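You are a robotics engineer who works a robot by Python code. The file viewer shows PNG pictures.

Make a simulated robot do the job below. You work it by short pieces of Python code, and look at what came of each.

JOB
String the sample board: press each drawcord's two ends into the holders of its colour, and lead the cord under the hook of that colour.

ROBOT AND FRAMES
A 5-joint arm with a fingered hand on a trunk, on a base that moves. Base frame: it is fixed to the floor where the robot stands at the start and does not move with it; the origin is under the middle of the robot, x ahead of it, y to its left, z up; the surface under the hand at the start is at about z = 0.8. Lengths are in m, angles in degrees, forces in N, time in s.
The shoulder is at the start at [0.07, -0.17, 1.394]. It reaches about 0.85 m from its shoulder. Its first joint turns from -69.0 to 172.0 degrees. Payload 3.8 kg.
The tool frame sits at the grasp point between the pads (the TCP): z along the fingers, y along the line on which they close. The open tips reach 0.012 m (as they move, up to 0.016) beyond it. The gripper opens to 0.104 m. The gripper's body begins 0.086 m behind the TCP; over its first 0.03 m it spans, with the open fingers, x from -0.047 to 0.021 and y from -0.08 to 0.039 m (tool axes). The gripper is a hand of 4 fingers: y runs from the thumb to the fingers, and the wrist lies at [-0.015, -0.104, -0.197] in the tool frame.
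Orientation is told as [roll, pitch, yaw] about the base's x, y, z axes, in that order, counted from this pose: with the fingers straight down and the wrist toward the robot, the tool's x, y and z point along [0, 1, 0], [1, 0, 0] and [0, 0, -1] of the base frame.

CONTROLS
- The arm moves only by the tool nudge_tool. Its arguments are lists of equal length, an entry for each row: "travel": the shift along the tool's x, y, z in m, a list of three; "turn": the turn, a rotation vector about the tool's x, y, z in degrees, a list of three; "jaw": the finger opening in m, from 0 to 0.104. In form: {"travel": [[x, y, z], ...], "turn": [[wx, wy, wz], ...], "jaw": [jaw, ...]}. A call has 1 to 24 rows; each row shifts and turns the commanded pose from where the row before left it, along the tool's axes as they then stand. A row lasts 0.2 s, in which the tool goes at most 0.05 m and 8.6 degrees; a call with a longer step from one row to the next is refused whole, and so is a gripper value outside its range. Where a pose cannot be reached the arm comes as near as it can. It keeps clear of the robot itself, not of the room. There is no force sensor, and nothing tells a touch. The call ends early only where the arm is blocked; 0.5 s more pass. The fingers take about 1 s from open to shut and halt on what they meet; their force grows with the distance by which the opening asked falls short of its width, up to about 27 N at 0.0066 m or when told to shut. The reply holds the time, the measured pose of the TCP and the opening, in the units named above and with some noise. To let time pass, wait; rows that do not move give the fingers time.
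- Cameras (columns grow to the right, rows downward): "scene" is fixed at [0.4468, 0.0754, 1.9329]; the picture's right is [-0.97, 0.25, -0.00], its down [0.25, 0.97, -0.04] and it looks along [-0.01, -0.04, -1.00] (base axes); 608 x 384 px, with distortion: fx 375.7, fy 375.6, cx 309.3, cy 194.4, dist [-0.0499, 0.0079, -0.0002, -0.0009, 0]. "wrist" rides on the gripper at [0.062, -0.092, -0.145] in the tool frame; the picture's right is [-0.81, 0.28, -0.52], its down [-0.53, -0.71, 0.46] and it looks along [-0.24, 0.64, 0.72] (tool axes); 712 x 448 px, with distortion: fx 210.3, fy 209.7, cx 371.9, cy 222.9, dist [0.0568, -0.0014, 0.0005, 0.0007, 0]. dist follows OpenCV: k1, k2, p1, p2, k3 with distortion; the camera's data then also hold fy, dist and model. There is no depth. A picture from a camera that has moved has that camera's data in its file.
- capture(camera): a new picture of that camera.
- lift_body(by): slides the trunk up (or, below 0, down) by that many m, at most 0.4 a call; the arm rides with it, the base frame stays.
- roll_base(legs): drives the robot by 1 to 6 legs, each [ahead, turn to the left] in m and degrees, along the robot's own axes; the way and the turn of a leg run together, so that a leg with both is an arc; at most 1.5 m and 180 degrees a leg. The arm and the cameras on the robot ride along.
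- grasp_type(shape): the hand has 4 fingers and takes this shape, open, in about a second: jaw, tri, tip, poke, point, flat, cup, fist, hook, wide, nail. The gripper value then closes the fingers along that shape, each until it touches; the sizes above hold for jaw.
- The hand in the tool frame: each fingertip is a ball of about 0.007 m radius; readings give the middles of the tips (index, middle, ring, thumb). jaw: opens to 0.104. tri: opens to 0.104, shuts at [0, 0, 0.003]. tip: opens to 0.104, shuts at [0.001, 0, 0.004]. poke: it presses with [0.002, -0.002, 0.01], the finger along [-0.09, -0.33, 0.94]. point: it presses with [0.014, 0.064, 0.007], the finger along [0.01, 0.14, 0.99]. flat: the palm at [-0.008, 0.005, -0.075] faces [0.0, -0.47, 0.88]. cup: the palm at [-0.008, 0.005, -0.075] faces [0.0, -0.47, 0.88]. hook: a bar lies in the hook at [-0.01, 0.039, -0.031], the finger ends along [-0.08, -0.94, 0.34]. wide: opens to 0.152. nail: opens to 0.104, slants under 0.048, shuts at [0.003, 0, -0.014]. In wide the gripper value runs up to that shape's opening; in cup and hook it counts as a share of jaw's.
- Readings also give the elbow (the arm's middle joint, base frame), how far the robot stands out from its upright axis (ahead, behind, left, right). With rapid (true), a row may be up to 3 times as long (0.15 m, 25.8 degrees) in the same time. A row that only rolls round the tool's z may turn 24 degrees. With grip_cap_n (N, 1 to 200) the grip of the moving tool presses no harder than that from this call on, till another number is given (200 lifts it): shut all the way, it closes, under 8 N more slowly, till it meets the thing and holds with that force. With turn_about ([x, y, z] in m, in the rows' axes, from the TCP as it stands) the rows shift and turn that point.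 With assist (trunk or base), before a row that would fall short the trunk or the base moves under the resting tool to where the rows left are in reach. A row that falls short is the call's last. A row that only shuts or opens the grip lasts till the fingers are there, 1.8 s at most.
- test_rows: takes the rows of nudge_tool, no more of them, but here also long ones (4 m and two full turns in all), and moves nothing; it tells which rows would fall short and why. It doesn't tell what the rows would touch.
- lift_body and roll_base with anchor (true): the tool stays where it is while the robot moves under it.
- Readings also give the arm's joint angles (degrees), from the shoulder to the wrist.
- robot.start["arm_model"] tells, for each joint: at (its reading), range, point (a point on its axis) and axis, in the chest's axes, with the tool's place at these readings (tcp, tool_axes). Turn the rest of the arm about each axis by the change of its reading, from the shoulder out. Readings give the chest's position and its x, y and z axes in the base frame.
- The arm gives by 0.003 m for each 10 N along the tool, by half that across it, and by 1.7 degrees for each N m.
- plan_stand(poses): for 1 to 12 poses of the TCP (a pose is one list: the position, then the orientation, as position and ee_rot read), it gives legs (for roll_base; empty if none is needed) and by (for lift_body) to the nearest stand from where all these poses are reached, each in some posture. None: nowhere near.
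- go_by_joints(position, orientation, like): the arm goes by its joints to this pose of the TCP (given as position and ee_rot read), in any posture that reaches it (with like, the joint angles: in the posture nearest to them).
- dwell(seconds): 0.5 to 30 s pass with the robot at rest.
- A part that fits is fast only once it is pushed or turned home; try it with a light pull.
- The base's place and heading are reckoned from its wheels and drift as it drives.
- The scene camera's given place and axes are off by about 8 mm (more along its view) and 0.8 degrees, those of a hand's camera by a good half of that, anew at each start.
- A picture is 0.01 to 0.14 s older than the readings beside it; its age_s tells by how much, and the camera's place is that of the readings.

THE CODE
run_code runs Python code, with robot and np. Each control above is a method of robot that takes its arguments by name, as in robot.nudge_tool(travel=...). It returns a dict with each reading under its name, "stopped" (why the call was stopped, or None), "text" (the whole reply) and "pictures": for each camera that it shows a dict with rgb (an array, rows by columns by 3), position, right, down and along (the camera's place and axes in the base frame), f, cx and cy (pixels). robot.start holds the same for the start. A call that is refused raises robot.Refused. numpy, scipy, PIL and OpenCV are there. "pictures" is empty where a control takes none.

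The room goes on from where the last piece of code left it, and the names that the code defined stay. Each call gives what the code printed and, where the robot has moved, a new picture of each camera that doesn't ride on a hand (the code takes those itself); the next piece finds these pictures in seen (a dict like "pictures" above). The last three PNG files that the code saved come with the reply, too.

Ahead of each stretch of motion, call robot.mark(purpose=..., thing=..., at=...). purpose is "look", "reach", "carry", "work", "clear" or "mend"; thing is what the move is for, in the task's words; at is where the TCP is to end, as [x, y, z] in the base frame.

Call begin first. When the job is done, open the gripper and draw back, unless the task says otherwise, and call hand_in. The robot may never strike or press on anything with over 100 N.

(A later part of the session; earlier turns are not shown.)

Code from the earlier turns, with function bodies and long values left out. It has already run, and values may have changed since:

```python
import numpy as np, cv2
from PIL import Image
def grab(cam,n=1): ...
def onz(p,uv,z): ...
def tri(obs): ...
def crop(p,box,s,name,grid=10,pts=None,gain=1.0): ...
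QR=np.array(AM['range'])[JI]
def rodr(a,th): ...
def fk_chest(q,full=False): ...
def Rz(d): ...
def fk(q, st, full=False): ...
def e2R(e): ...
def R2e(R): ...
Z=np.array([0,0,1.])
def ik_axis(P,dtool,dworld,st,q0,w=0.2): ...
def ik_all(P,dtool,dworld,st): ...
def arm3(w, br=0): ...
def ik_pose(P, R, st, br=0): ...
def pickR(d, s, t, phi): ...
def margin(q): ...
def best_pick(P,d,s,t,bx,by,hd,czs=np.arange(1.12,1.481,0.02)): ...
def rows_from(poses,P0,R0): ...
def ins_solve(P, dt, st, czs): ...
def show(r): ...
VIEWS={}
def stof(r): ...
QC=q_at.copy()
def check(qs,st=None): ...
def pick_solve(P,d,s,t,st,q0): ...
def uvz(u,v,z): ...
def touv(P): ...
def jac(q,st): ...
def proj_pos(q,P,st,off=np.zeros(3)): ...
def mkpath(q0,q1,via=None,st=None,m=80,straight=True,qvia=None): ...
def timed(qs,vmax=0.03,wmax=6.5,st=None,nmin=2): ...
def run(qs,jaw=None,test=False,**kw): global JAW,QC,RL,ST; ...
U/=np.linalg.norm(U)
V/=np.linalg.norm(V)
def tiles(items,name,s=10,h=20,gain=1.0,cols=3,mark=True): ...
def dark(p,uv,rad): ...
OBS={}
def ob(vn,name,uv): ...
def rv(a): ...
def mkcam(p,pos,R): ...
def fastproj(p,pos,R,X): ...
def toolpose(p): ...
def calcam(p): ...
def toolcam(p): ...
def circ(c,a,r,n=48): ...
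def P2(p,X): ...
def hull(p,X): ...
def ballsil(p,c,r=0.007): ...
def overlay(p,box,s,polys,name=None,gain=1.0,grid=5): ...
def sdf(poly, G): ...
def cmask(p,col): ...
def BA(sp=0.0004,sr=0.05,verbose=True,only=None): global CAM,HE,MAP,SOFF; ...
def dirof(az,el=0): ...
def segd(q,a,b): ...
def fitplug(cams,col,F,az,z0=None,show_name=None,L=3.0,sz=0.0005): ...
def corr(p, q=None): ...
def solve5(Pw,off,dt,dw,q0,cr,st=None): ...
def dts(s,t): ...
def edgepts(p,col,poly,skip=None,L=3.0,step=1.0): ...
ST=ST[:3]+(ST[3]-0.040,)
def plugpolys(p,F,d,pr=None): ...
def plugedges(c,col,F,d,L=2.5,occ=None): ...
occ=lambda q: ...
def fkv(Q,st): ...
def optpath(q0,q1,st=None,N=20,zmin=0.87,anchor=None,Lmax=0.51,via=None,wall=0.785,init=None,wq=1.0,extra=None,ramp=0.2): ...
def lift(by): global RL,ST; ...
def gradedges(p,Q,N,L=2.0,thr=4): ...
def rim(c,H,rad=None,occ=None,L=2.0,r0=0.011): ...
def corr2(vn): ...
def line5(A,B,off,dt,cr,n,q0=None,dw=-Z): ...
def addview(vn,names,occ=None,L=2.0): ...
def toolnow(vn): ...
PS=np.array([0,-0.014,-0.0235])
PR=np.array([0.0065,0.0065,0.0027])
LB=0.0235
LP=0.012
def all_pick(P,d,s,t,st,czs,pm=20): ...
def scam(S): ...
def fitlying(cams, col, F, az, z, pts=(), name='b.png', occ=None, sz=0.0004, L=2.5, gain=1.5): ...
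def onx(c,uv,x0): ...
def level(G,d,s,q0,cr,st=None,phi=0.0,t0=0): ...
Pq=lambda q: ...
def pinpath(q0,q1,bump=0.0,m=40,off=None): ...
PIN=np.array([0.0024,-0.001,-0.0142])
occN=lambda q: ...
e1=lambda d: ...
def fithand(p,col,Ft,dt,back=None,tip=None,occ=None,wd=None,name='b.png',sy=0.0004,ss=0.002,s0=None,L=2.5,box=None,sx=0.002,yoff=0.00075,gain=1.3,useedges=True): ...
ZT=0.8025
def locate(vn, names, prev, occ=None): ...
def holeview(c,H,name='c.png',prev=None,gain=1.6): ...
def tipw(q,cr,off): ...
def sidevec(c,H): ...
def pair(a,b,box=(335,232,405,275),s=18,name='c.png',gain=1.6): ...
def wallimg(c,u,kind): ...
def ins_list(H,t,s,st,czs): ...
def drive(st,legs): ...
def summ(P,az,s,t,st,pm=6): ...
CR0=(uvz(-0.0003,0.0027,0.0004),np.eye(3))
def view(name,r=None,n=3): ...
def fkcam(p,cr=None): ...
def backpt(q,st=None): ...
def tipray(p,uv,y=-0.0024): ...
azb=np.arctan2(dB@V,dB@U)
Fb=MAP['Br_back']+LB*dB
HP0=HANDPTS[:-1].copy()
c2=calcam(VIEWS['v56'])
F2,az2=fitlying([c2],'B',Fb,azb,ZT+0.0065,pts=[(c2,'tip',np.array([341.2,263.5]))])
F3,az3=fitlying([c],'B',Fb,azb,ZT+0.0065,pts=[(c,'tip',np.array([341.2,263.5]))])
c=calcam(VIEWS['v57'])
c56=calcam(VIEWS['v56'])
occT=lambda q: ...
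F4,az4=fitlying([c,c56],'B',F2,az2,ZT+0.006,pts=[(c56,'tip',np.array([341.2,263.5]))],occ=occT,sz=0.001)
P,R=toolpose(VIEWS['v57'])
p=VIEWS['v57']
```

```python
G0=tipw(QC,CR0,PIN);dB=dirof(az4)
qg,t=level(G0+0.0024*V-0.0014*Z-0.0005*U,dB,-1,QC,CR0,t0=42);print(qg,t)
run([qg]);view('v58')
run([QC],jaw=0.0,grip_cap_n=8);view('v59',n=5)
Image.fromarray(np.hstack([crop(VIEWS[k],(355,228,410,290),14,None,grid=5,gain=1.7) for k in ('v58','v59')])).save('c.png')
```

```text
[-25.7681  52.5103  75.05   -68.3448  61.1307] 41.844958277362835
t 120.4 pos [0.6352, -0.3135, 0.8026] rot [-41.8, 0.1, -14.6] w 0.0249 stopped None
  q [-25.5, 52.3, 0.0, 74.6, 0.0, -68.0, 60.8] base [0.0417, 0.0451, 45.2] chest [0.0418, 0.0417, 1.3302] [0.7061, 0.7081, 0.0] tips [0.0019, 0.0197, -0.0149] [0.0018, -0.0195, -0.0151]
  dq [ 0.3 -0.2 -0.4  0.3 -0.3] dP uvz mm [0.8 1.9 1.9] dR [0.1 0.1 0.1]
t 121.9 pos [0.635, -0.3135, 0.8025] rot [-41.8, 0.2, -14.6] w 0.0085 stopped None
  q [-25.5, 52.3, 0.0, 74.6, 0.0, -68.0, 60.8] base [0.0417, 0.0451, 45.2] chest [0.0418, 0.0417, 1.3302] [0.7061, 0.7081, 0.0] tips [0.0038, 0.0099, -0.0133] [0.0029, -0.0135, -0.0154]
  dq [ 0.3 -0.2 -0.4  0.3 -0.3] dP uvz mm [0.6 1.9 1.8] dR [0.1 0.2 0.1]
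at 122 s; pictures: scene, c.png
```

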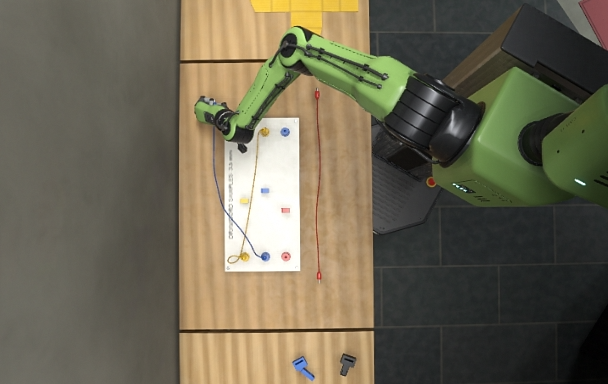

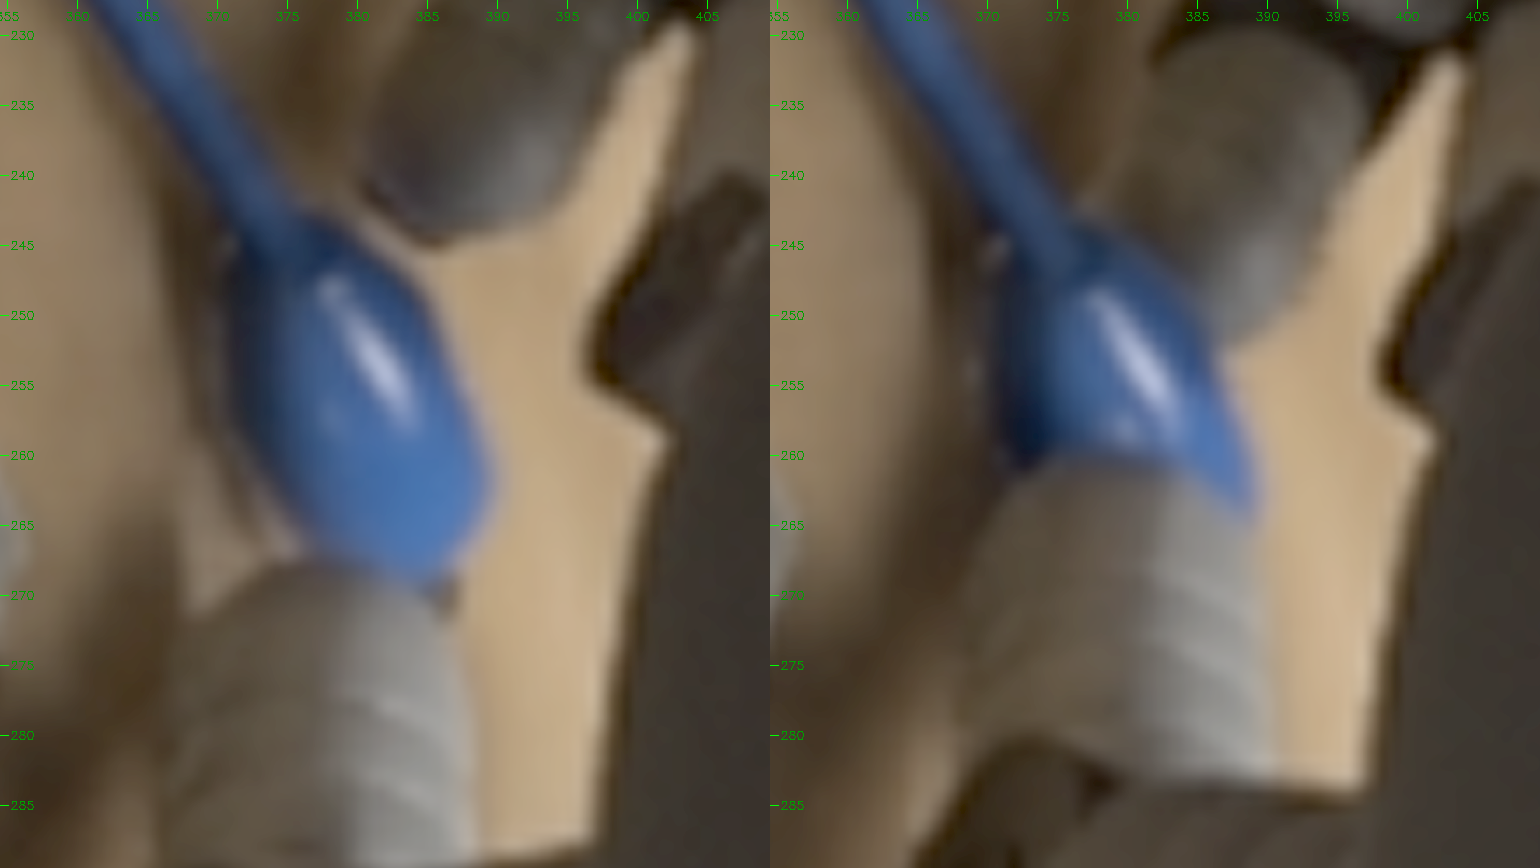

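```python
P,R=toolpose(VIEWS['v58']);Ft=R.T@(F4-P);dt=R.T@dB;print('from world',Ft*1000,dt,(Ft+LP*dt)*1000)
p=dict(VIEWS['v58']);p['r']=VIEWS['v59']['r']
occT=lambda q:(q[1]>266 and 368<q[0]<388.5)
wd=[(R.T@Z,0.012),(R.T@np.cross(Z,dB),0.02)]
Fa,da=fithand(p,'B',Ft,dt,occ=occT,wd=wd,box=(355,232,410,282),name='a.png')
occC=lambda q:(q[1]>258 and 368<q[0]<387.5) or q[1]>263.5
Fc,dc=fithand(VIEWS['v59'],'B',Fa,da,occ=occC,wd=wd,box=(355,232,410,282),name='b.png')
```

```text
from world [-4.142  -0.0052 -5.8497] [-0.747  -0.0001  0.6648] [-13.1062  -0.0058   2.128 ]
F [-6.6105 -0.1961 -2.8261] d [-0.7283  0.0086  0.6852] t 43.3 yaw 0.5 tip [-15.35    -0.093    5.3964] sd tip [0.3417 0.6029 0.6854] s 15.1 off [1.  0.7 1.1] rms 0.45 42
F [-8.0366 -1.4008 -1.6865] d [-0.7423 -0.0148  0.6699] t 42.1 yaw -0.8 tip [-16.9441  -1.5782   6.3524] sd tip [0.3835 0.6649 0.6962] s 16.9 off [ 1.1 -0.1  1.3] rms 0.63 23
at 122 s; pictures: a.png, b.png
```

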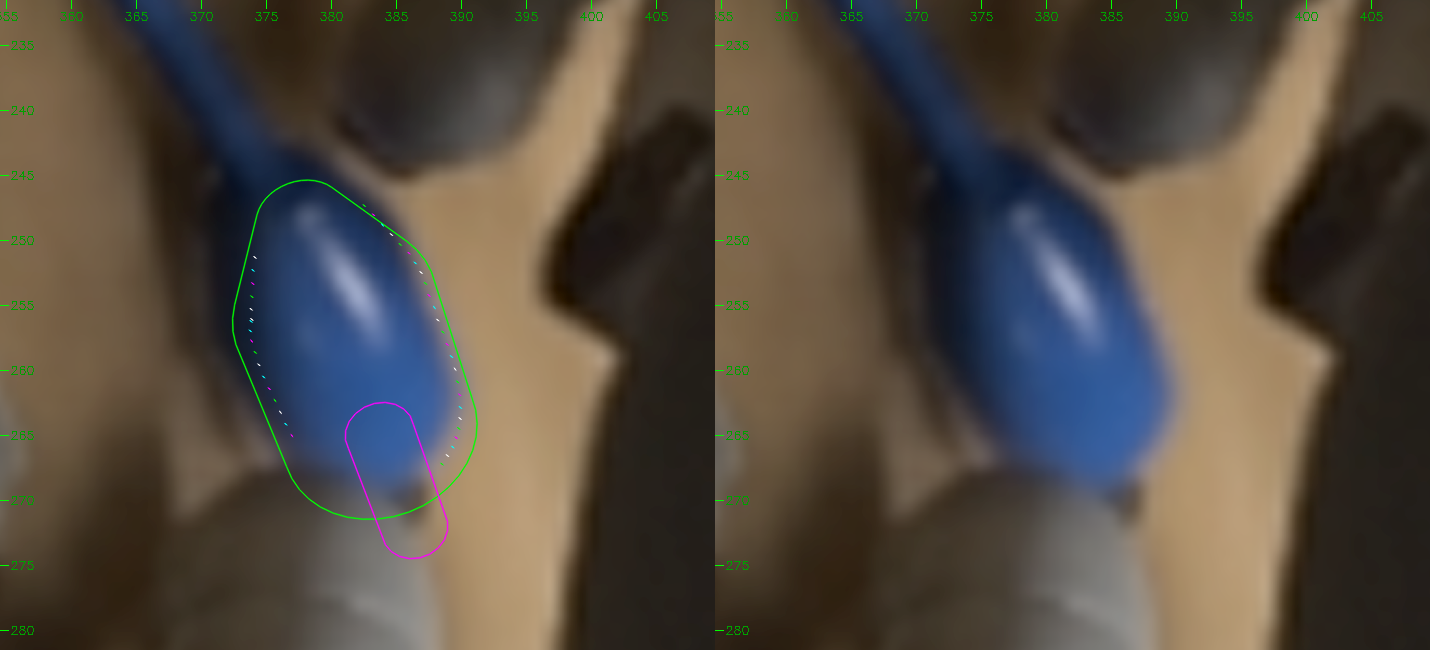

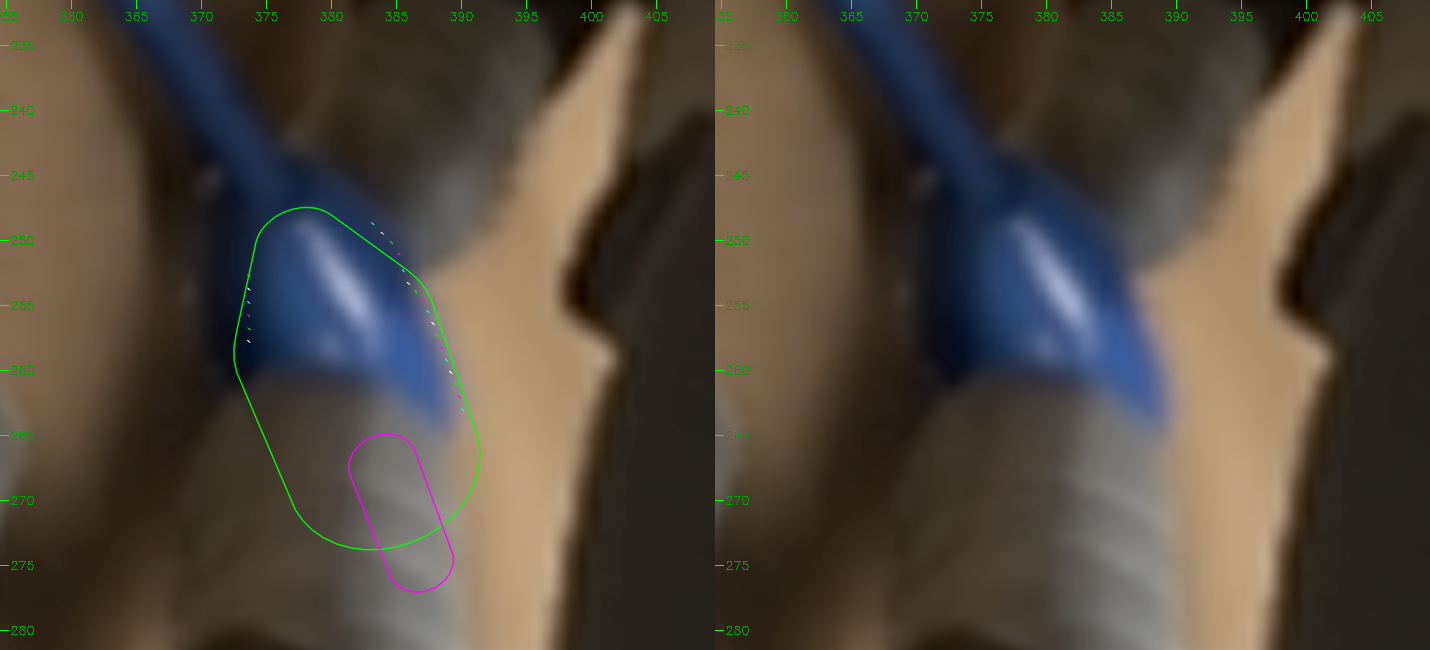

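```python
def chroma(p,col):
    a=p['rgb'].astype(float)+6;i={'B':2,'R':0}[col];return a[...,i]/a.sum(-1)
def chim(p,col,box,s,polys,lo,hi):
    g=np.clip((chroma(p,col)-lo)/(hi-lo),0,1)*255;q={'rgb':np.repeat(g[...,None],3,-1).astype(np.uint8)}
    return overlay(q,box,s,polys)
box=(358,232,402,280);tc=toolcam(VIEWS['v58'])
pp=plugpolys(tc,Ft,dt)
Image.fromarray(np.vstack([np.hstack([overlay(VIEWS[k],box,15,pp,gain=2.0),chim(VIEWS[k],'B',box,15,pp,0.2,0.5)]) for k in ('v58','v59')])).save('a.png')
```

```text
at 122 s; pictures: a.png
```

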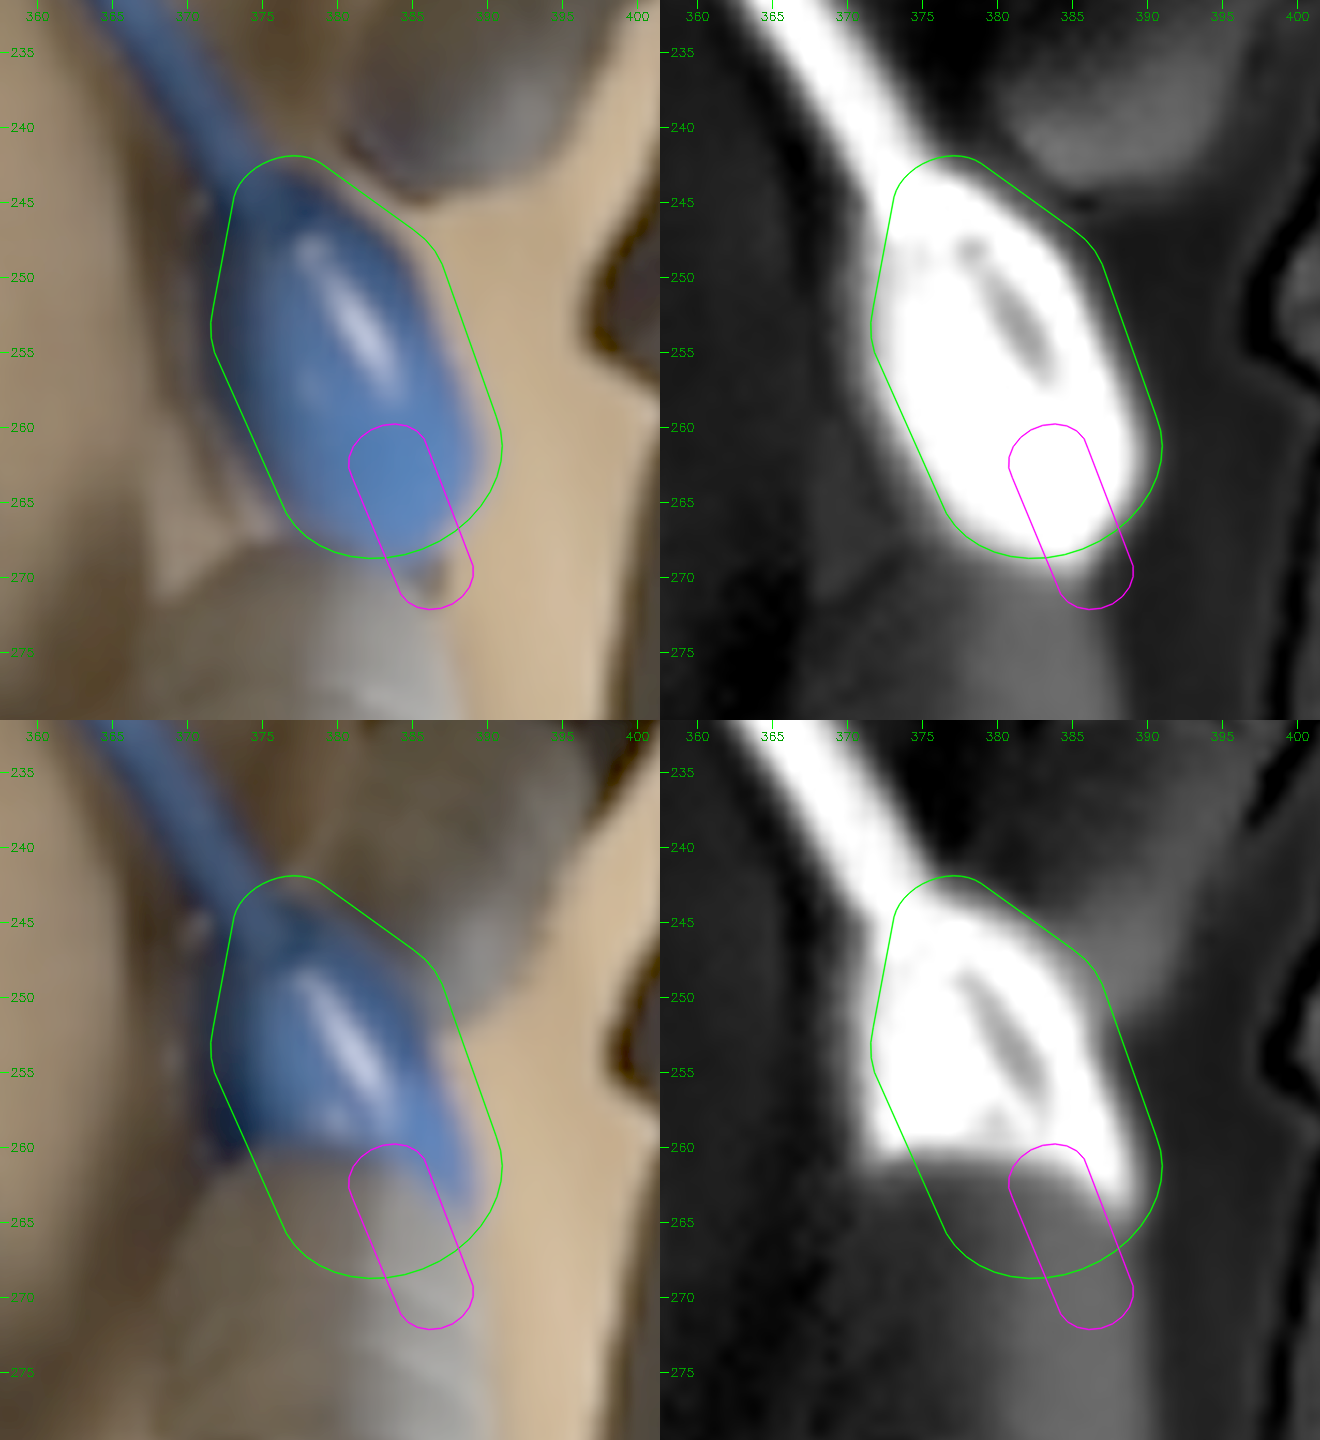

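```python
C0=Ft-0.0095*dt;uvc=P2(tc,C0)+[-1.6,1.3];C1=tipray(VIEWS['v59'],uvc,-0.0015);print(C0*1000,C1*1000)
dh=dt.copy();dh[1]=-0.02;dh/=np.linalg.norm(dh);Fh=C1+0.0095*dh;tip=Fh+LP*dh;print(Fh*1000,tip*1000)
pp=plugpolys(tc,Fh,dh)
Image.fromarray(np.hstack([overlay(VIEWS['v59'],box,15,pp,gain=2.0),chim(VIEWS['v59'],'B',box,15,pp,0.2,0.5)])).save('a.png')
Hh=MAP['hB_r'];ANC=MAP['hB_l']+0.026*Z
for cz in (1.42,1.43,1.44,1.45,1.46,1.47):
    st=ST[:3]+(cz,);q=solve5(Hh-0.012*Z,tip,dh,-Z,np.array([-40,35,52,46,93.]),CR0,st);p_,R_=fk(q,st)
    print(cz,q.round(1),'yaw',np.degrees(np.arctan2(R_[:,1]@V,R_[:,1]@U)).round(1),'Y plug top in tool',(R_.T@(MAP['hY_r']+0.024*Z-p_-CR0[0])).round(3),(R_.T@(MAP['hY_r']+0.012*Z-p_-CR0[0])).round(3))
```

```text
[  2.9547  -0.0047 -12.1653] [  3.7114  -1.5    -11.5763]
[-3.3839 -1.69   -5.262 ] [-12.3464  -1.9299   2.714 ]
1.42 [-42.1  37.7  53.5  49.7  93. ] yaw 24.8 Y plug top in tool [-0.003  0.055 -0.04 ] [-0.012  0.055 -0.032]
1.43 [-40.2  36.1  50.8  50.   92.7] yaw 22.8 Y plug top in tool [-0.002  0.056 -0.038] [-0.011  0.056 -0.03 ]
1.44 [-38.1  34.6  47.8  50.5  92.4] yaw 20.8 Y plug top in tool [-0.001  0.057 -0.037] [-0.01   0.057 -0.029]
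1.45 [-36.   33.1  44.3  51.2  92. ] yaw 18.9 Y plug top in tool [ 0.     0.058 -0.035] [-0.009  0.057 -0.027]
1.46 [-33.6  31.7  40.5  52.2  91.7] yaw 17.0 Y plug top in tool [ 0.002  0.058 -0.034] [-0.007  0.058 -0.026]
1.47 [-30.9  30.2  35.9  53.6  91.3] yaw 15.1 Y plug top in tool [ 0.003  0.059 -0.032] [-0.006  0.059 -0.024]
at 122 s; pictures: a.png
```

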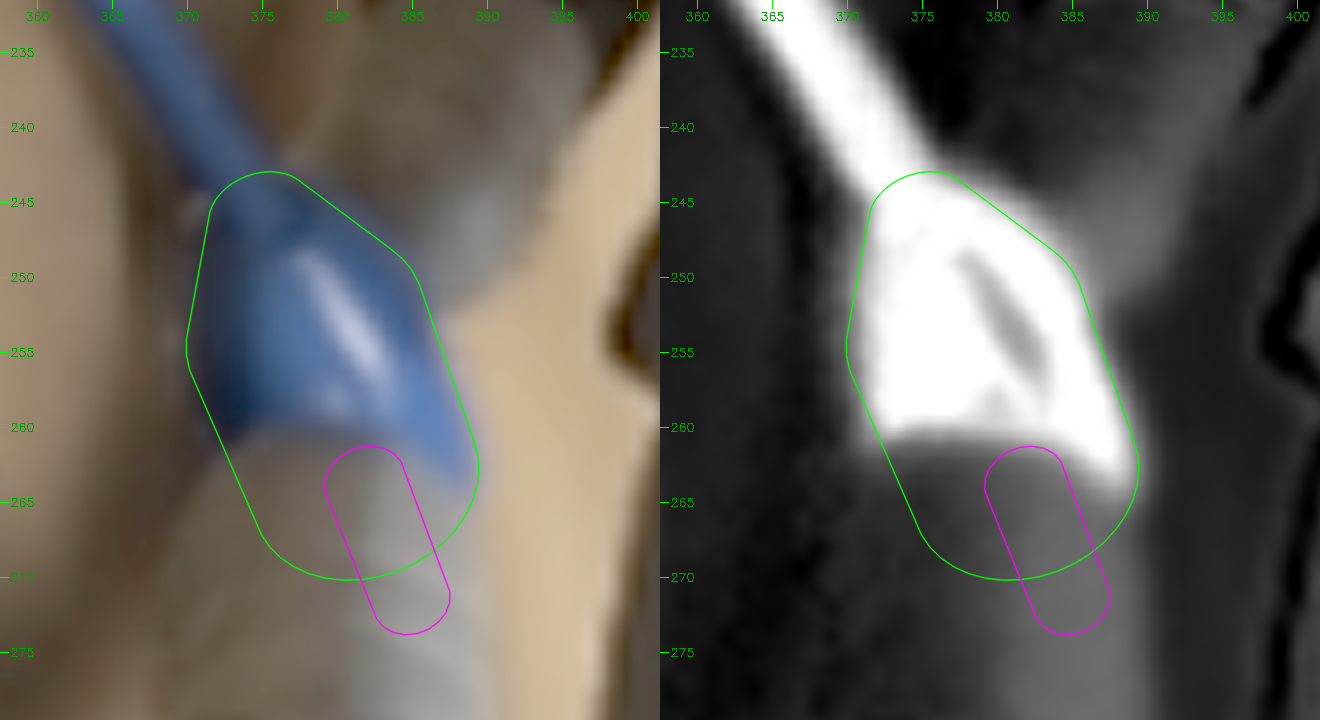

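```python
st2=ST[:3]+(1.455,)
qh=solve5(Hh+0.014*Z,tip,dh,-Z,np.array([-36,33,44,51,92.]),CR0,st2);print(qh)
HANDPTS=np.vstack([HP0,tip]);BK=Fh-LB*dh
def mkextra(vias,lo,hi,smax):
    def extra(Q,P,R,s):
        B=P+R@BK;dist=np.linalg.norm(B-ANC,axis=1);m=s<=smax
        o=[np.clip(dist-hi,0,None)/0.002,np.clip(lo-dist,0,None)*m/0.004]
        for a,b,w in vias:o.append((touv(B[int(round(a*(len(s)-1)))])-b)*np.array(w))
        return np.concatenate(o)
    return extra
ex=mkextra([(0.25,(0.63,-0.125,0.985),[40,0,150]),(0.45,(0.52,-0.135,0.985),[60,0,150]),(0.6,(0.445,-0.14,0.96),[200,0,100]),(0.75,(0.44,-0.135,0.91),[300,100,200]),(0.9,(0.46,-0.075,0.89),[150,100,200])],0.487,0.496,0.7)
PATH=optpath(QC,qh,st=st2,zmin=0.86,ramp=0.2,extra=ex)
qs=timed(PATH,vmax=0.028,wmax=7,st=st2)
bp=np.array([backpt(q,st2) for q in qs])
print(np.c_[qs.round(0),touv(bp).round(3),check(qs,st2)[:,3:5].round(3),np.linalg.norm(bp-ANC,axis=1).round(3),np.array([touv(fk(q,st2)[1]@dh) for q in qs]).round(2)])
```

```text
[-40.3793  36.268   51.0844  49.9192  92.7035]
[[-28.     53.     76.    -65.     62.      0.692  -0.119   0.933   0.748   0.929   0.485   0.03   -1.     -0.01 ]
 [-32.     55.     77.    -59.     63.      0.692  -0.119   0.931   0.746   0.927   0.485   0.12   -0.99   -0.05 ]
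 [-36.     57.     78.    -51.     64.      0.692  -0.119   0.93    0.744   0.924   0.485   0.23   -0.97   -0.09 ]
 [-40.     60.     78.    -43.     65.      0.691  -0.12    0.93    0.741   0.923   0.485   0.33   -0.94   -0.13 ]
 [-44.     62.     77.    -35.     66.      0.689  -0.12    0.93    0.742   0.922   0.485   0.42   -0.89   -0.18 ]
 [-48.     65.     76.    -26.     68.      0.686  -0.121   0.932   0.743   0.922   0.485   0.49   -0.84   -0.23 ]
 [-51.     67.     75.    -17.     69.      0.683  -0.122   0.935   0.743   0.923   0.485   0.55   -0.78   -0.29 ]
 [-54.     70.     73.     -9.     70.      0.678  -0.122   0.939   0.742   0.925   0.485   0.59   -0.73   -0.36 ]
 [-57.     71.     71.     -0.     72.      0.672  -0.123   0.944   0.74    0.928   0.485   0.61   -0.67   -0.43 ]
 [-59.     73.     68.      8.     73.      0.665  -0.124   0.95    0.736   0.932   0.484   0.61   -0.61   -0.5  ]
 [-60.     74.     66.     17.     74.      0.655  -0.125   0.957   0.729   0.937   0.484   0.6    -0.56   -0.57 ]
 [-61.     74.     63.     26.     75.      0.643  -0.126   0.965   0.72    0.941   0.484   0.58   -0.5    -0.65 ]
 [-61.     73.     61.     34.     76.      0.626  -0.128   0.972   0.706   0.945   0.484   0.53   -0.43   -0.73 ]
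 [-61.     71.     58.     43.     77.      0.603  -0.13    0.977   0.687   0.948   0.484   0.47   -0.36   -0.8  ]
 [-61.     69.     57.     50.     78.      0.578  -0.133   0.981   0.664   0.95    0.485   0.41   -0.3    -0.86 ]
 [-61.     66.     56.     55.     78.      0.553  -0.136   0.982   0.64    0.949   0.486   0.35   -0.23   -0.91 ]
 [-60.     63.     56.     59.     78.      0.527  -0.138   0.981   0.615   0.947   0.487   0.3    -0.18   -0.94 ]
 [-60.     59.     56.     62.     78.      0.502  -0.14    0.976   0.59    0.942   0.489   0.25   -0.13   -0.96 ]
 [-59.     55.     56.     63.     78.      0.477  -0.141   0.968   0.565   0.933   0.49    0.21   -0.09   -0.97 ]
 [-58.     50.     55.     64.     79.      0.454  -0.14    0.956   0.54    0.921   0.49    0.18   -0.07   -0.98 ]
 [-55.     45.     54.     62.     80.      0.439  -0.134   0.936   0.523   0.9     0.483   0.14   -0.06   -0.99 ]
 [-51.     41.     52.     59.     83.      0.439  -0.121   0.914   0.52    0.878   0.467   0.11   -0.07   -0.99 ]
 [-48.     39.     51.     56.     86.      0.448  -0.1     0.899   0.524   0.864   0.444   0.07   -0.06   -1.   ]
 [-44.     38.     51.     53.     89.      0.458  -0.078   0.89    0.531   0.854   0.419   0.04   -0.04   -1.   ]
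 [-42.     37.     51.     51.     91.      0.466  -0.058   0.883   0.537   0.847   0.398   0.01   -0.01   -1.   ]
 [-40.     36.     51.     50.     93.      0.471  -0.047   0.88    0.54    0.844   0.386   0.      0.     -1.   ]]
at 122 s; pictures: none, as the robot has not moved
```

```python
robot.mark(purpose='carry',thing='blue drawcord, right end, to its holder',at=fk(qh,st2)[0].tolist())
lift(st2[3]-ST[3]);view('v60')
print(run(qs[:20],test=True))
Image.fromarray(np.hstack([overlay(VIEWS[k],box,15,pp,gain=2.0) for k in ('v59','v60')])).save('a.png')
S=grab('scene',2);crop(S,(180,60,340,310),5,'c.png');
```

```text
t 124.0 pos [0.6342, -0.3138, 0.9268] rot [-42.0, 0.0, -14.7] w 0.0077 stopped None
  q [-25.9, 52.6, 0.0, 75.1, 0.0, -68.4, 61.1] base [0.0417, 0.0451, 45.2] chest [0.0435, 0.0413, 1.4544] [0.7061, 0.7081, 0.0] tips [0.0038, 0.0099, -0.0133] [0.0021, -0.0148, -0.0146]
every row is in reach
at 124 s; pictures: scene, a.png, c.png
```

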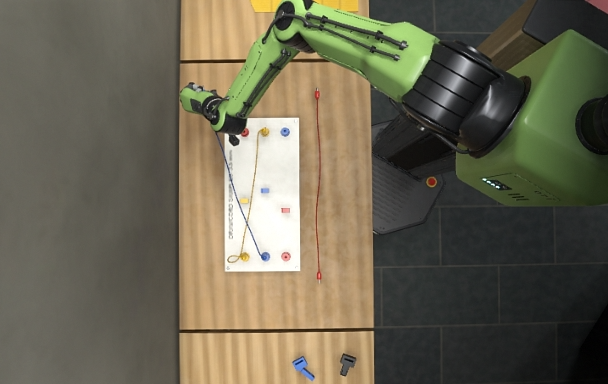

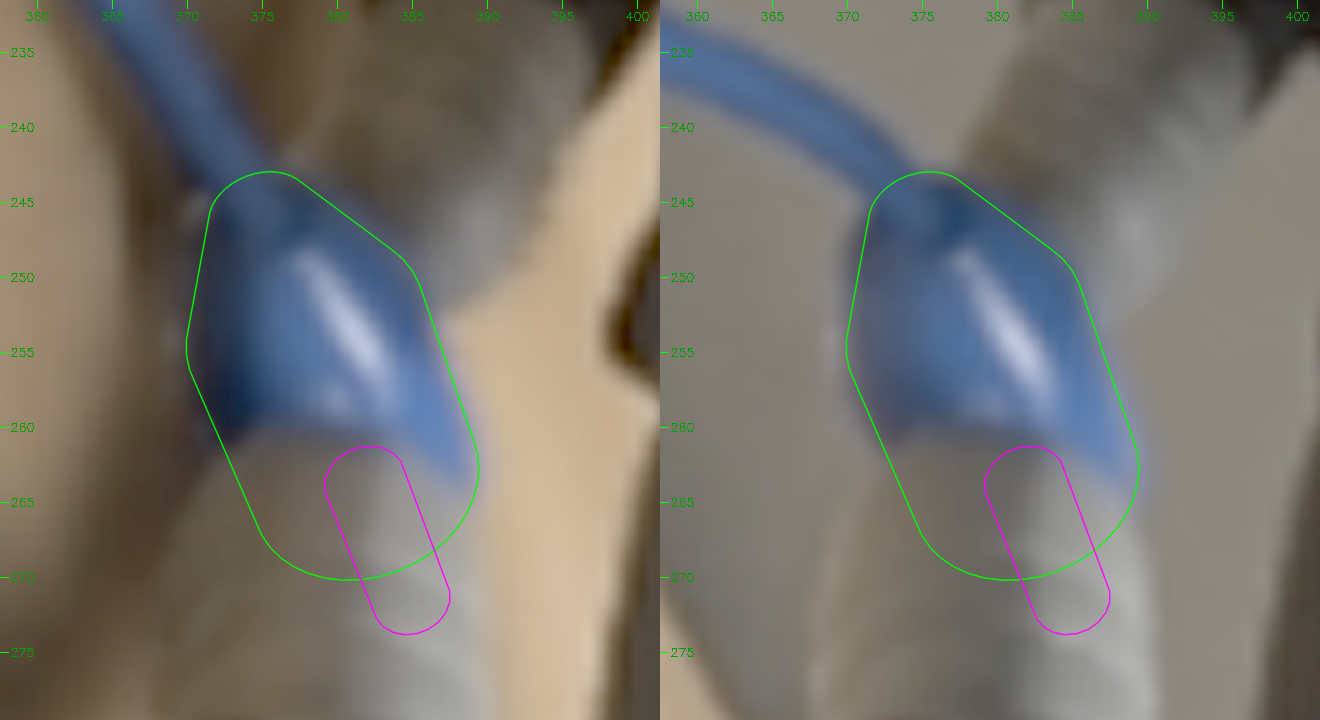

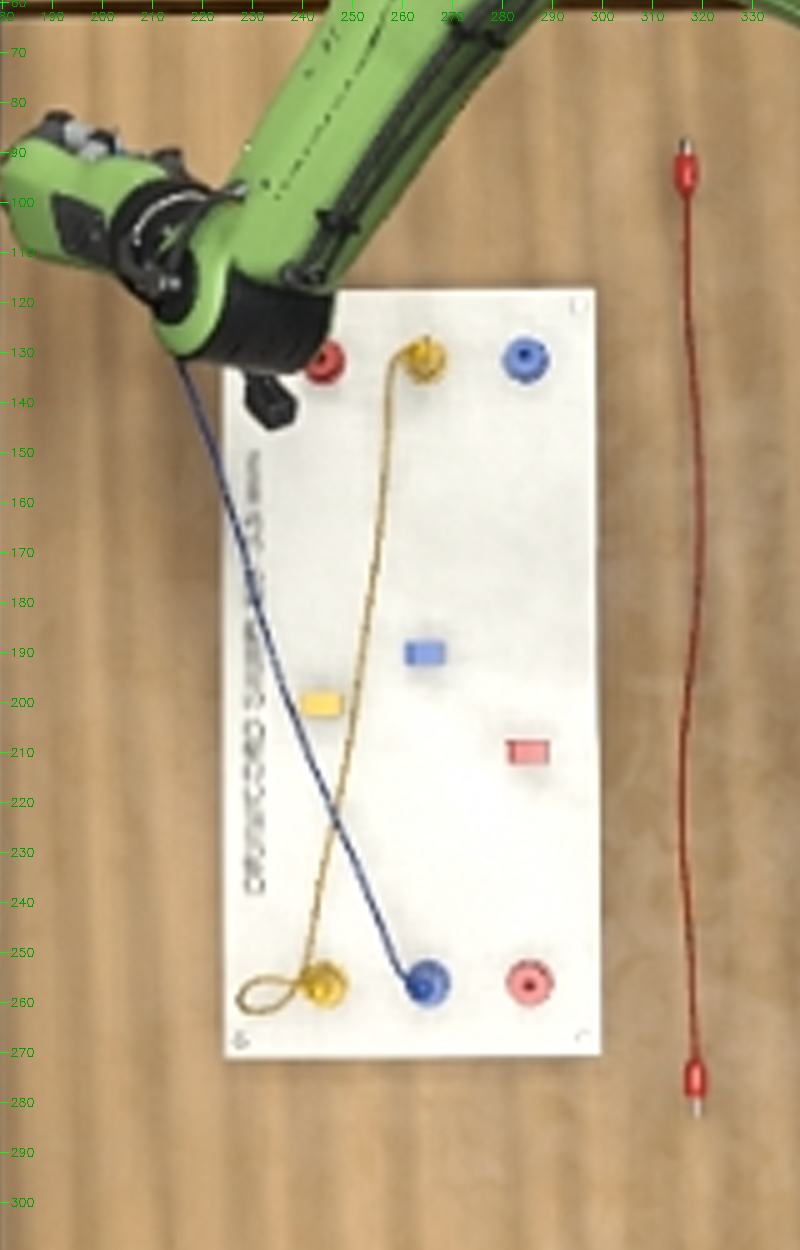

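```python
Image.fromarray(cv2.resize(VIEWS['v60']['rgb'],None,fx=2,fy=2,interpolation=cv2.INTER_CUBIC)).save('a.png')
# catenary estimate of the cord's height over the hooks
from scipy.optimize import brentq
def caten(A,B,L,n=60):
    h=np.linalg.norm((B-A)[:2]);v=B[2]-A[2];k=np.sqrt(max(L*L-v*v,h*h*1.00001))
    a=brentq(lambda a:2*a*np.sinh(h/2/a)-k,0.01,1e3);x0=h/2-a*np.arctanh(v/L);x=np.linspace(0,h,n)
    z=a*np.cosh((x-x0)/a);z+=A[2]-z[0];return np.c_[A[:2]+np.outer(x/h,(B-A)[:2]),z]
B0=backpt(QC)
for L in (0.529,0.515,0.505,0.495):
    C=touv(caten(ANC+0.005*Z,B0,L));print(L,C[:,2].min().round(3),np.interp(-0.164,-C[:,1],C[:,2]).round(3),np.interp(-0.164,-C[:,1],C[:,0]).round(3))
sc=scam(S)
for z in (0.817,0.83,0.845,0.86):print(z,touv(onz(sc,(237.8,200),z)).round(4))
print(touv(onz(sc,(239.5,200),0.835)))
```

```text
0.529 0.8 0.801 0.593
0.515 0.816 0.816 0.593
0.505 0.829 0.829 0.593
0.495 0.845 0.846 0.593
0.817 [0.6151 0.1617 0.817 ]
0.83 [0.6128 0.1619 0.83  ]
0.845 [0.6101 0.1622 0.845 ]
0.86 [0.6074 0.1625 0.86  ]
[0.6068 0.1621 0.835 ]
at 124 s; pictures: a.png
```

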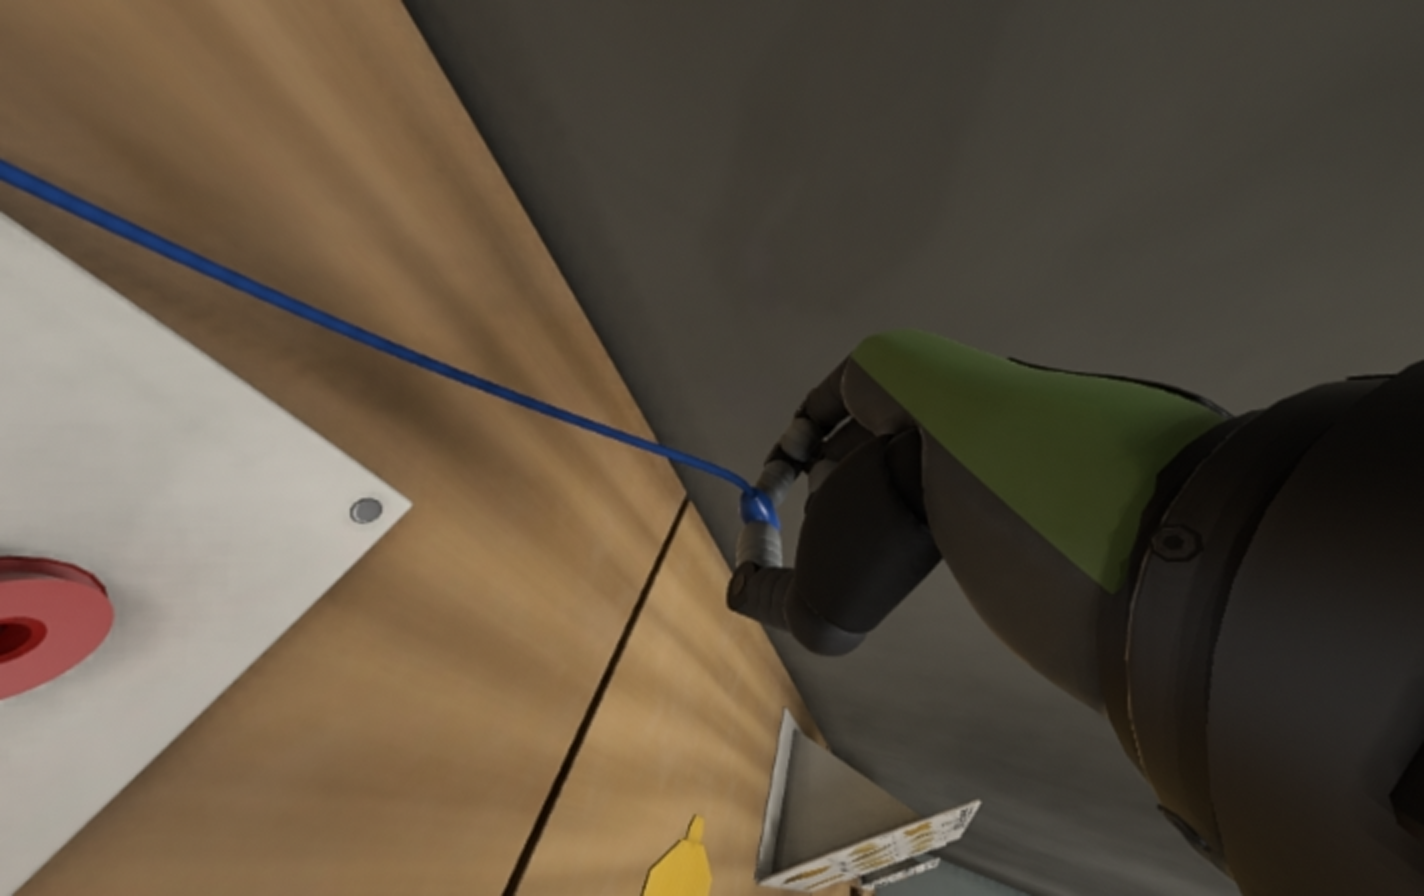

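```python
def mkextra(vias,dprof):
    def extra(Q,P,R,s):
        B=P+R@BK;dist=np.linalg.norm(B-ANC,axis=1);a,lo,hi=np.array(dprof).T
        o=[np.clip(dist-np.interp(s,a,hi),0,None)/0.001,np.clip(np.interp(s,a,lo)-dist,0,None)/0.002]
        for a,b,w in vias:o.append((touv(B[int(round(a*(len(s)-1)))])-b)*np.array(w))
        return np.concatenate(o)
    return extra
ex=mkextra([(0.15,(0.69,-0.11,1.01),[150,0,200]),(0.25,(0.66,-0.12,1.04),[100,0,200]),(0.45,(0.53,-0.135,1.035),[60,0,200]),(0.6,(0.445,-0.14,1.0),[200,0,100]),(0.8,(0.44,-0.135,0.915),[300,100,200]),(0.9,(0.457,-0.085,0.893),[150,100,200])],
 [(0,0.48,0.503),(0.15,0.5,0.505),(0.3,0.5,0.504),(0.5,0.495,0.499),(0.7,0.488,0.496),(0.8,0.47,0.496),(0.85,0,0.496),(1,0,0.496)])
PATH=optpath(QC,qh,st=st2,zmin=0.86,ramp=0.2,extra=ex)
qs=timed(PATH,vmax=0.03,wmax=7,st=st2)
bp=np.array([backpt(q,st2) for q in qs]);dd=np.array([touv(fk(q,st2)[1]@dh) for q in qs])
hz=[]
for b,d_ in zip(bp,dd):
    C=touv(caten(ANC+0.005*Z,b,max(0.517-0.012*abs(d_[2]),np.linalg.norm(b-ANC)+0.002)));hz.append([np.interp(-0.164,-C[:,1],C[:,0]),np.interp(-0.164,-C[:,1],C[:,2])])
print(np.c_[qs.round(0),touv(bp).round(3),check(qs,st2)[:,3:5].round(3),np.linalg.norm(bp-ANC,axis=1).round(3),dd[:,2].round(2),np.round(hz,3)]);print(QR,run(qs[:24],test=True))
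```

```text
[[-28.     54.     76.    -65.     62.      0.694  -0.119   0.934   0.75    0.931   0.486  -0.01    0.594   0.815]
 [-31.     55.     77.    -59.     63.      0.697  -0.118   0.935   0.751   0.93    0.487  -0.04    0.595   0.817]
 [-36.     58.     77.    -51.     64.      0.701  -0.118   0.936   0.752   0.931   0.488  -0.08    0.596   0.819]
 [-40.     61.     77.    -43.     65.      0.704  -0.118   0.939   0.752   0.932   0.489  -0.11    0.598   0.822]
 [-44.     64.     77.    -35.     66.      0.706  -0.117   0.942   0.757   0.935   0.49   -0.16    0.598   0.825]
 [-48.     67.     75.    -26.     68.      0.708  -0.117   0.947   0.762   0.938   0.491  -0.2     0.599   0.829]
 [-51.     70.     74.    -18.     69.      0.709  -0.117   0.952   0.767   0.941   0.493  -0.25    0.6     0.834]
 [-54.     73.     71.     -9.     70.      0.71   -0.117   0.959   0.77    0.946   0.494  -0.3     0.6     0.839]
 [-57.     76.     69.     -0.     72.      0.709  -0.116   0.967   0.773   0.952   0.495  -0.36    0.6     0.844]
 [-59.     78.     66.      8.     73.      0.707  -0.116   0.976   0.774   0.96    0.496  -0.42    0.599   0.85 ]
 [-60.     80.     63.     17.     74.      0.704  -0.115   0.986   0.774   0.968   0.497  -0.49    0.598   0.856]
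 [-61.     81.     59.     26.     75.      0.699  -0.115   0.997   0.771   0.976   0.497  -0.56    0.596   0.862]
 [-62.     81.     56.     35.     76.      0.691  -0.114   1.008   0.766   0.985   0.498  -0.63    0.593   0.869]
 [-62.     81.     53.     43.     77.      0.68   -0.114   1.02    0.758   0.995   0.498  -0.71    0.589   0.875]
 [-61.     80.     51.     52.     78.      0.664  -0.115   1.032   0.745   1.004   0.498  -0.78    0.583   0.881]
 [-61.     79.     49.     60.     79.      0.642  -0.116   1.041   0.725   1.011   0.498  -0.84    0.575   0.884]
 [-60.     76.     48.     67.     80.      0.616  -0.119   1.045   0.702   1.013   0.497  -0.9     0.565   0.885]
 [-59.     73.     48.     71.     80.      0.589  -0.122   1.046   0.676   1.012   0.496  -0.93    0.554   0.883]
 [-59.     69.     49.     75.     80.      0.562  -0.125   1.042   0.65    1.008   0.495  -0.96    0.544   0.881]
 [-58.     65.     49.     77.     80.      0.535  -0.128   1.036   0.623   1.001   0.495  -0.97    0.534   0.878]
 [-58.     61.     50.     79.     80.      0.508  -0.131   1.027   0.597   0.991   0.495  -0.98    0.524   0.876]
 [-57.     57.     50.     79.     80.      0.482  -0.134   1.015   0.571   0.979   0.495  -0.98    0.515   0.872]
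 [-56.     52.     51.     78.     80.      0.458  -0.135   0.999   0.546   0.963   0.495  -0.98    0.507   0.867]
 [-55.     47.     50.     75.     81.      0.441  -0.136   0.976   0.527   0.941   0.493  -0.99    0.5     0.856]
 [-53.     44.     49.     71.     83.      0.434  -0.133   0.95    0.518   0.914   0.486  -0.99    0.498   0.836]
 [-50.     41.     48.     65.     85.      0.438  -0.124   0.923   0.517   0.888   0.471  -1.      0.498   0.81 ]
 [-47.     39.     48.     60.     88.      0.447  -0.104   0.904   0.523   0.868   0.448  -1.      0.5     0.781]
 [-44.     38.     49.     55.     90.      0.457  -0.08    0.892   0.53    0.856   0.422  -1.      0.503   0.755]
 [-42.     37.     50.     52.     92.      0.466  -0.059   0.884   0.536   0.848   0.399  -1.      0.505   0.736]
 [-40.     36.     51.     50.     93.      0.471  -0.047   0.88    0.54    0.844   0.386  -1.      0.506   0.727]]
[[ -66.  170.]
 [ -23.  147.]
 [   2.  144.]
 [-115.  115.]
 [-172.  172.]] every row is in reach
at 124 s; pictures: scene
```

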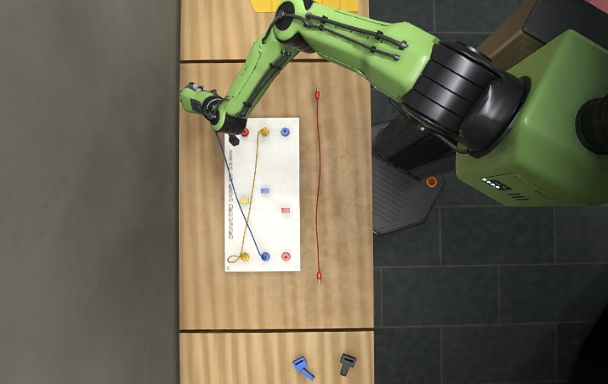

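```python
run(qs[:23]);view('v61')
S=grab('scene',2);crop(S,(190,60,350,310),5,'c.png');
Image.fromarray(cv2.resize(VIEWS['v61']['rgb'],None,fx=2,fy=2,interpolation=cv2.INTER_CUBIC)).save('a.png')
```

```text
t 129.1 pos [0.4106, -0.2391, 0.9744] rot [45.7, -11.1, 39.3] w 0.0068 stopped None
  q [-56.4, 52.2, 0.0, 50.6, 0.0, 78.6, 80.2] base [0.0417, 0.0451, 45.2] chest [0.0415, 0.0409, 1.4539] [0.7061, 0.7081, 0.0005] tips [0.0034, 0.0101, -0.0129] [0.0028, -0.0134, -0.014]
  dq [-0.  -0.  -0.1  0.4 -0.1] dP uvz mm [-0.5  2.3  0.2] dR [ 0.2 -0.2  0.1]
at 129 s; pictures: scene, c.png, a.png
```

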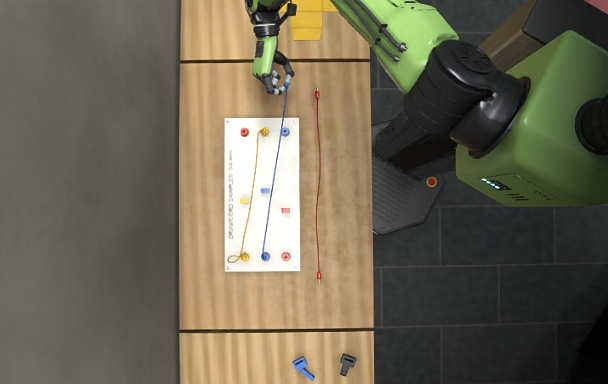

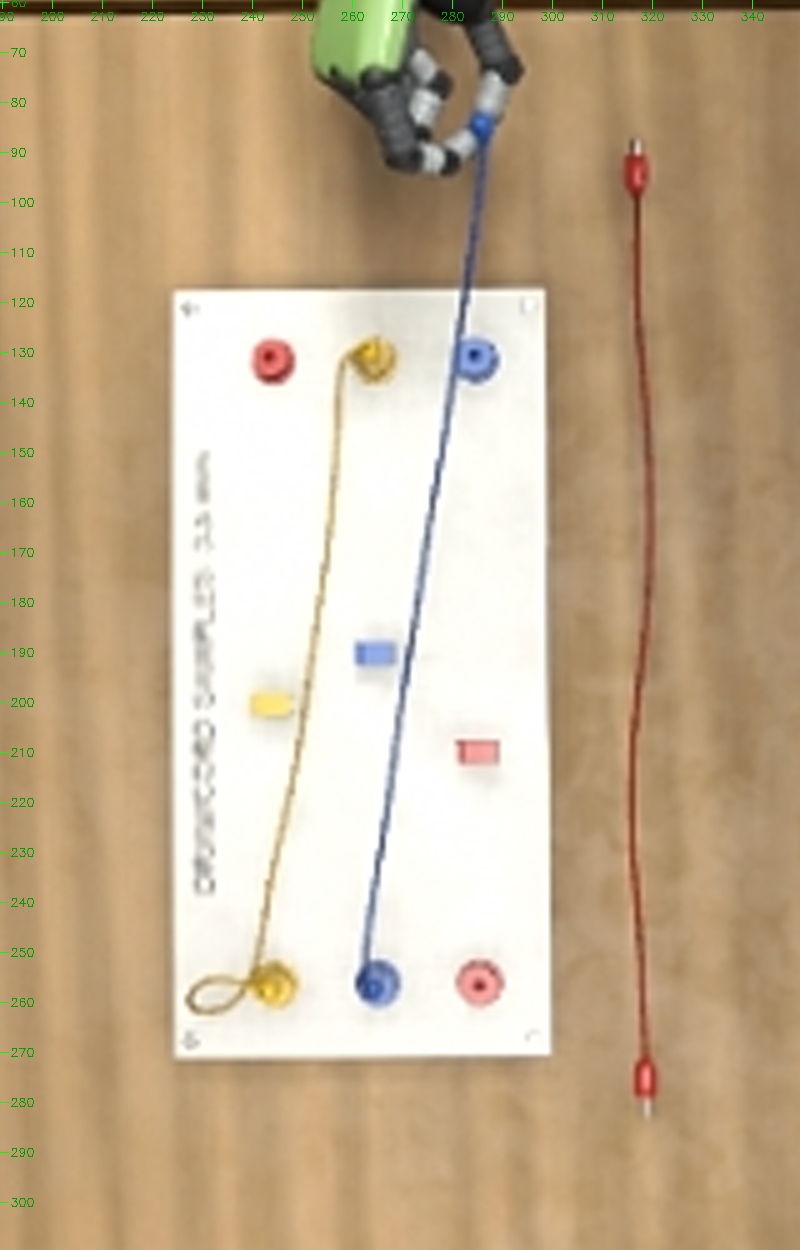

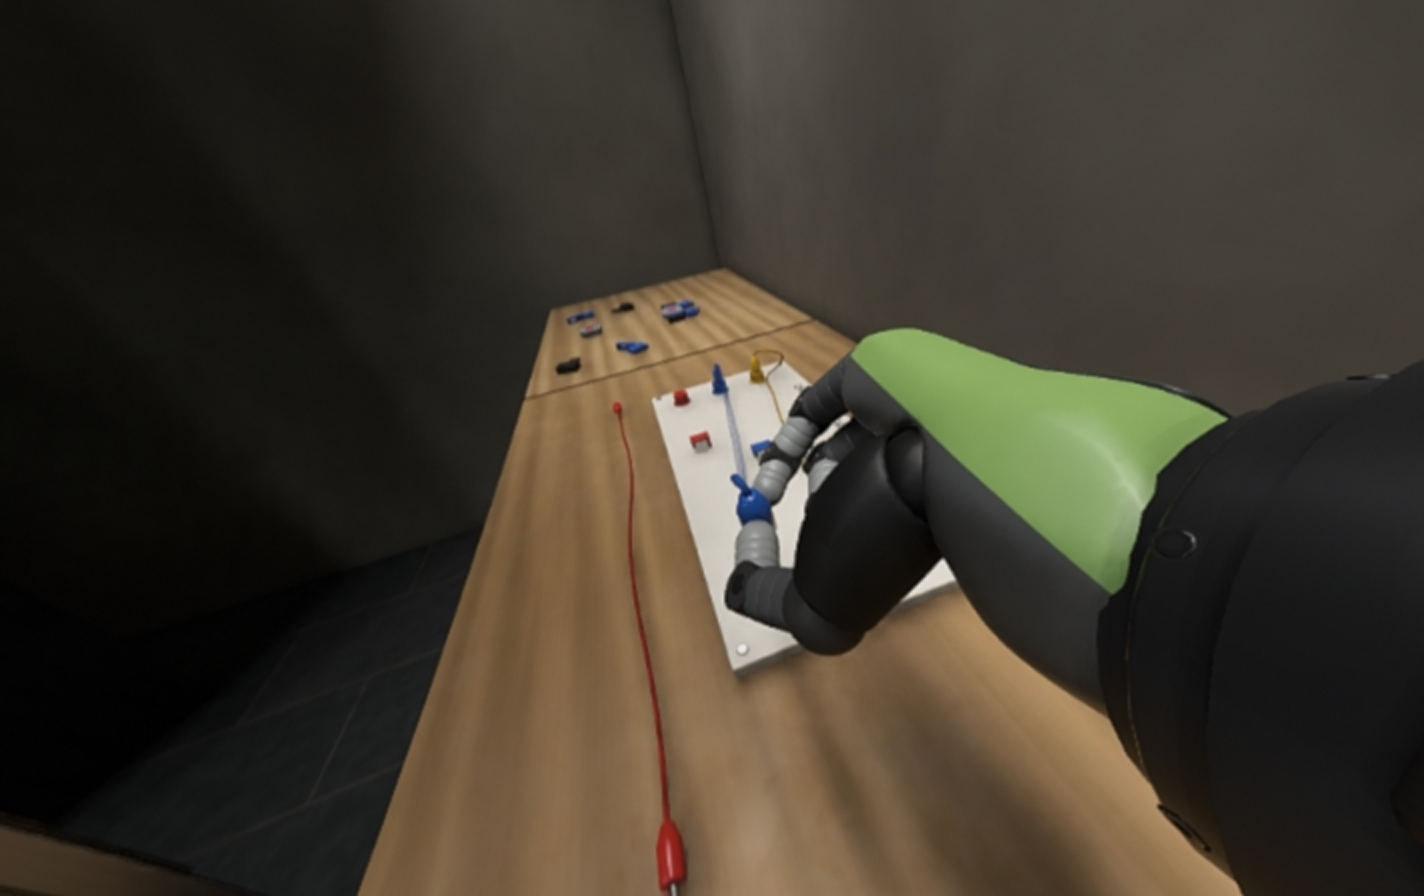

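```python
q23=qs[22];rest=[(q23+qs[23])/2]+list(qs[23:])
run(rest);view('v62',n=5)
S=grab('scene',4);S62=S;crop(S,(210,60,330,290),6,'c.png');
Image.fromarray(cv2.resize(VIEWS['v62']['rgb'],None,fx=2,fy=2,interpolation=cv2.INTER_CUBIC)).save('a.png')
c=calcam(VIEWS['v62'])
overlay(c,(350,228,415,300),14,plugpolys(tc,Fh,dh)+[P2(c,circ(Hh,Z,0.011)),P2(c,circ(Hh,Z,0.0042))],name='b.png',gain=1.5);
```

```text
t 131.3 pos [0.4455, -0.1595, 0.8547] rot [48.3, -1.1, 8.3] w 0.0068 stopped None
  q [-40.3, 36.2, 0.0, 50.7, 0.0, 50.1, 92.7] base [0.0417, 0.0451, 45.2] chest [0.0409, 0.0417, 1.4557] [0.7061, 0.7081, 0.0] tips [0.0034, 0.0101, -0.0129] [0.0028, -0.0134, -0.014]
  dq [ 0.1 -0.1 -0.4  0.2 -0. ] dP uvz mm [ 0.9  1.4 -0.4] dR [-0.   0.  -0.1]
at 131 s; pictures: scene, c.png, a.png, b.png
```

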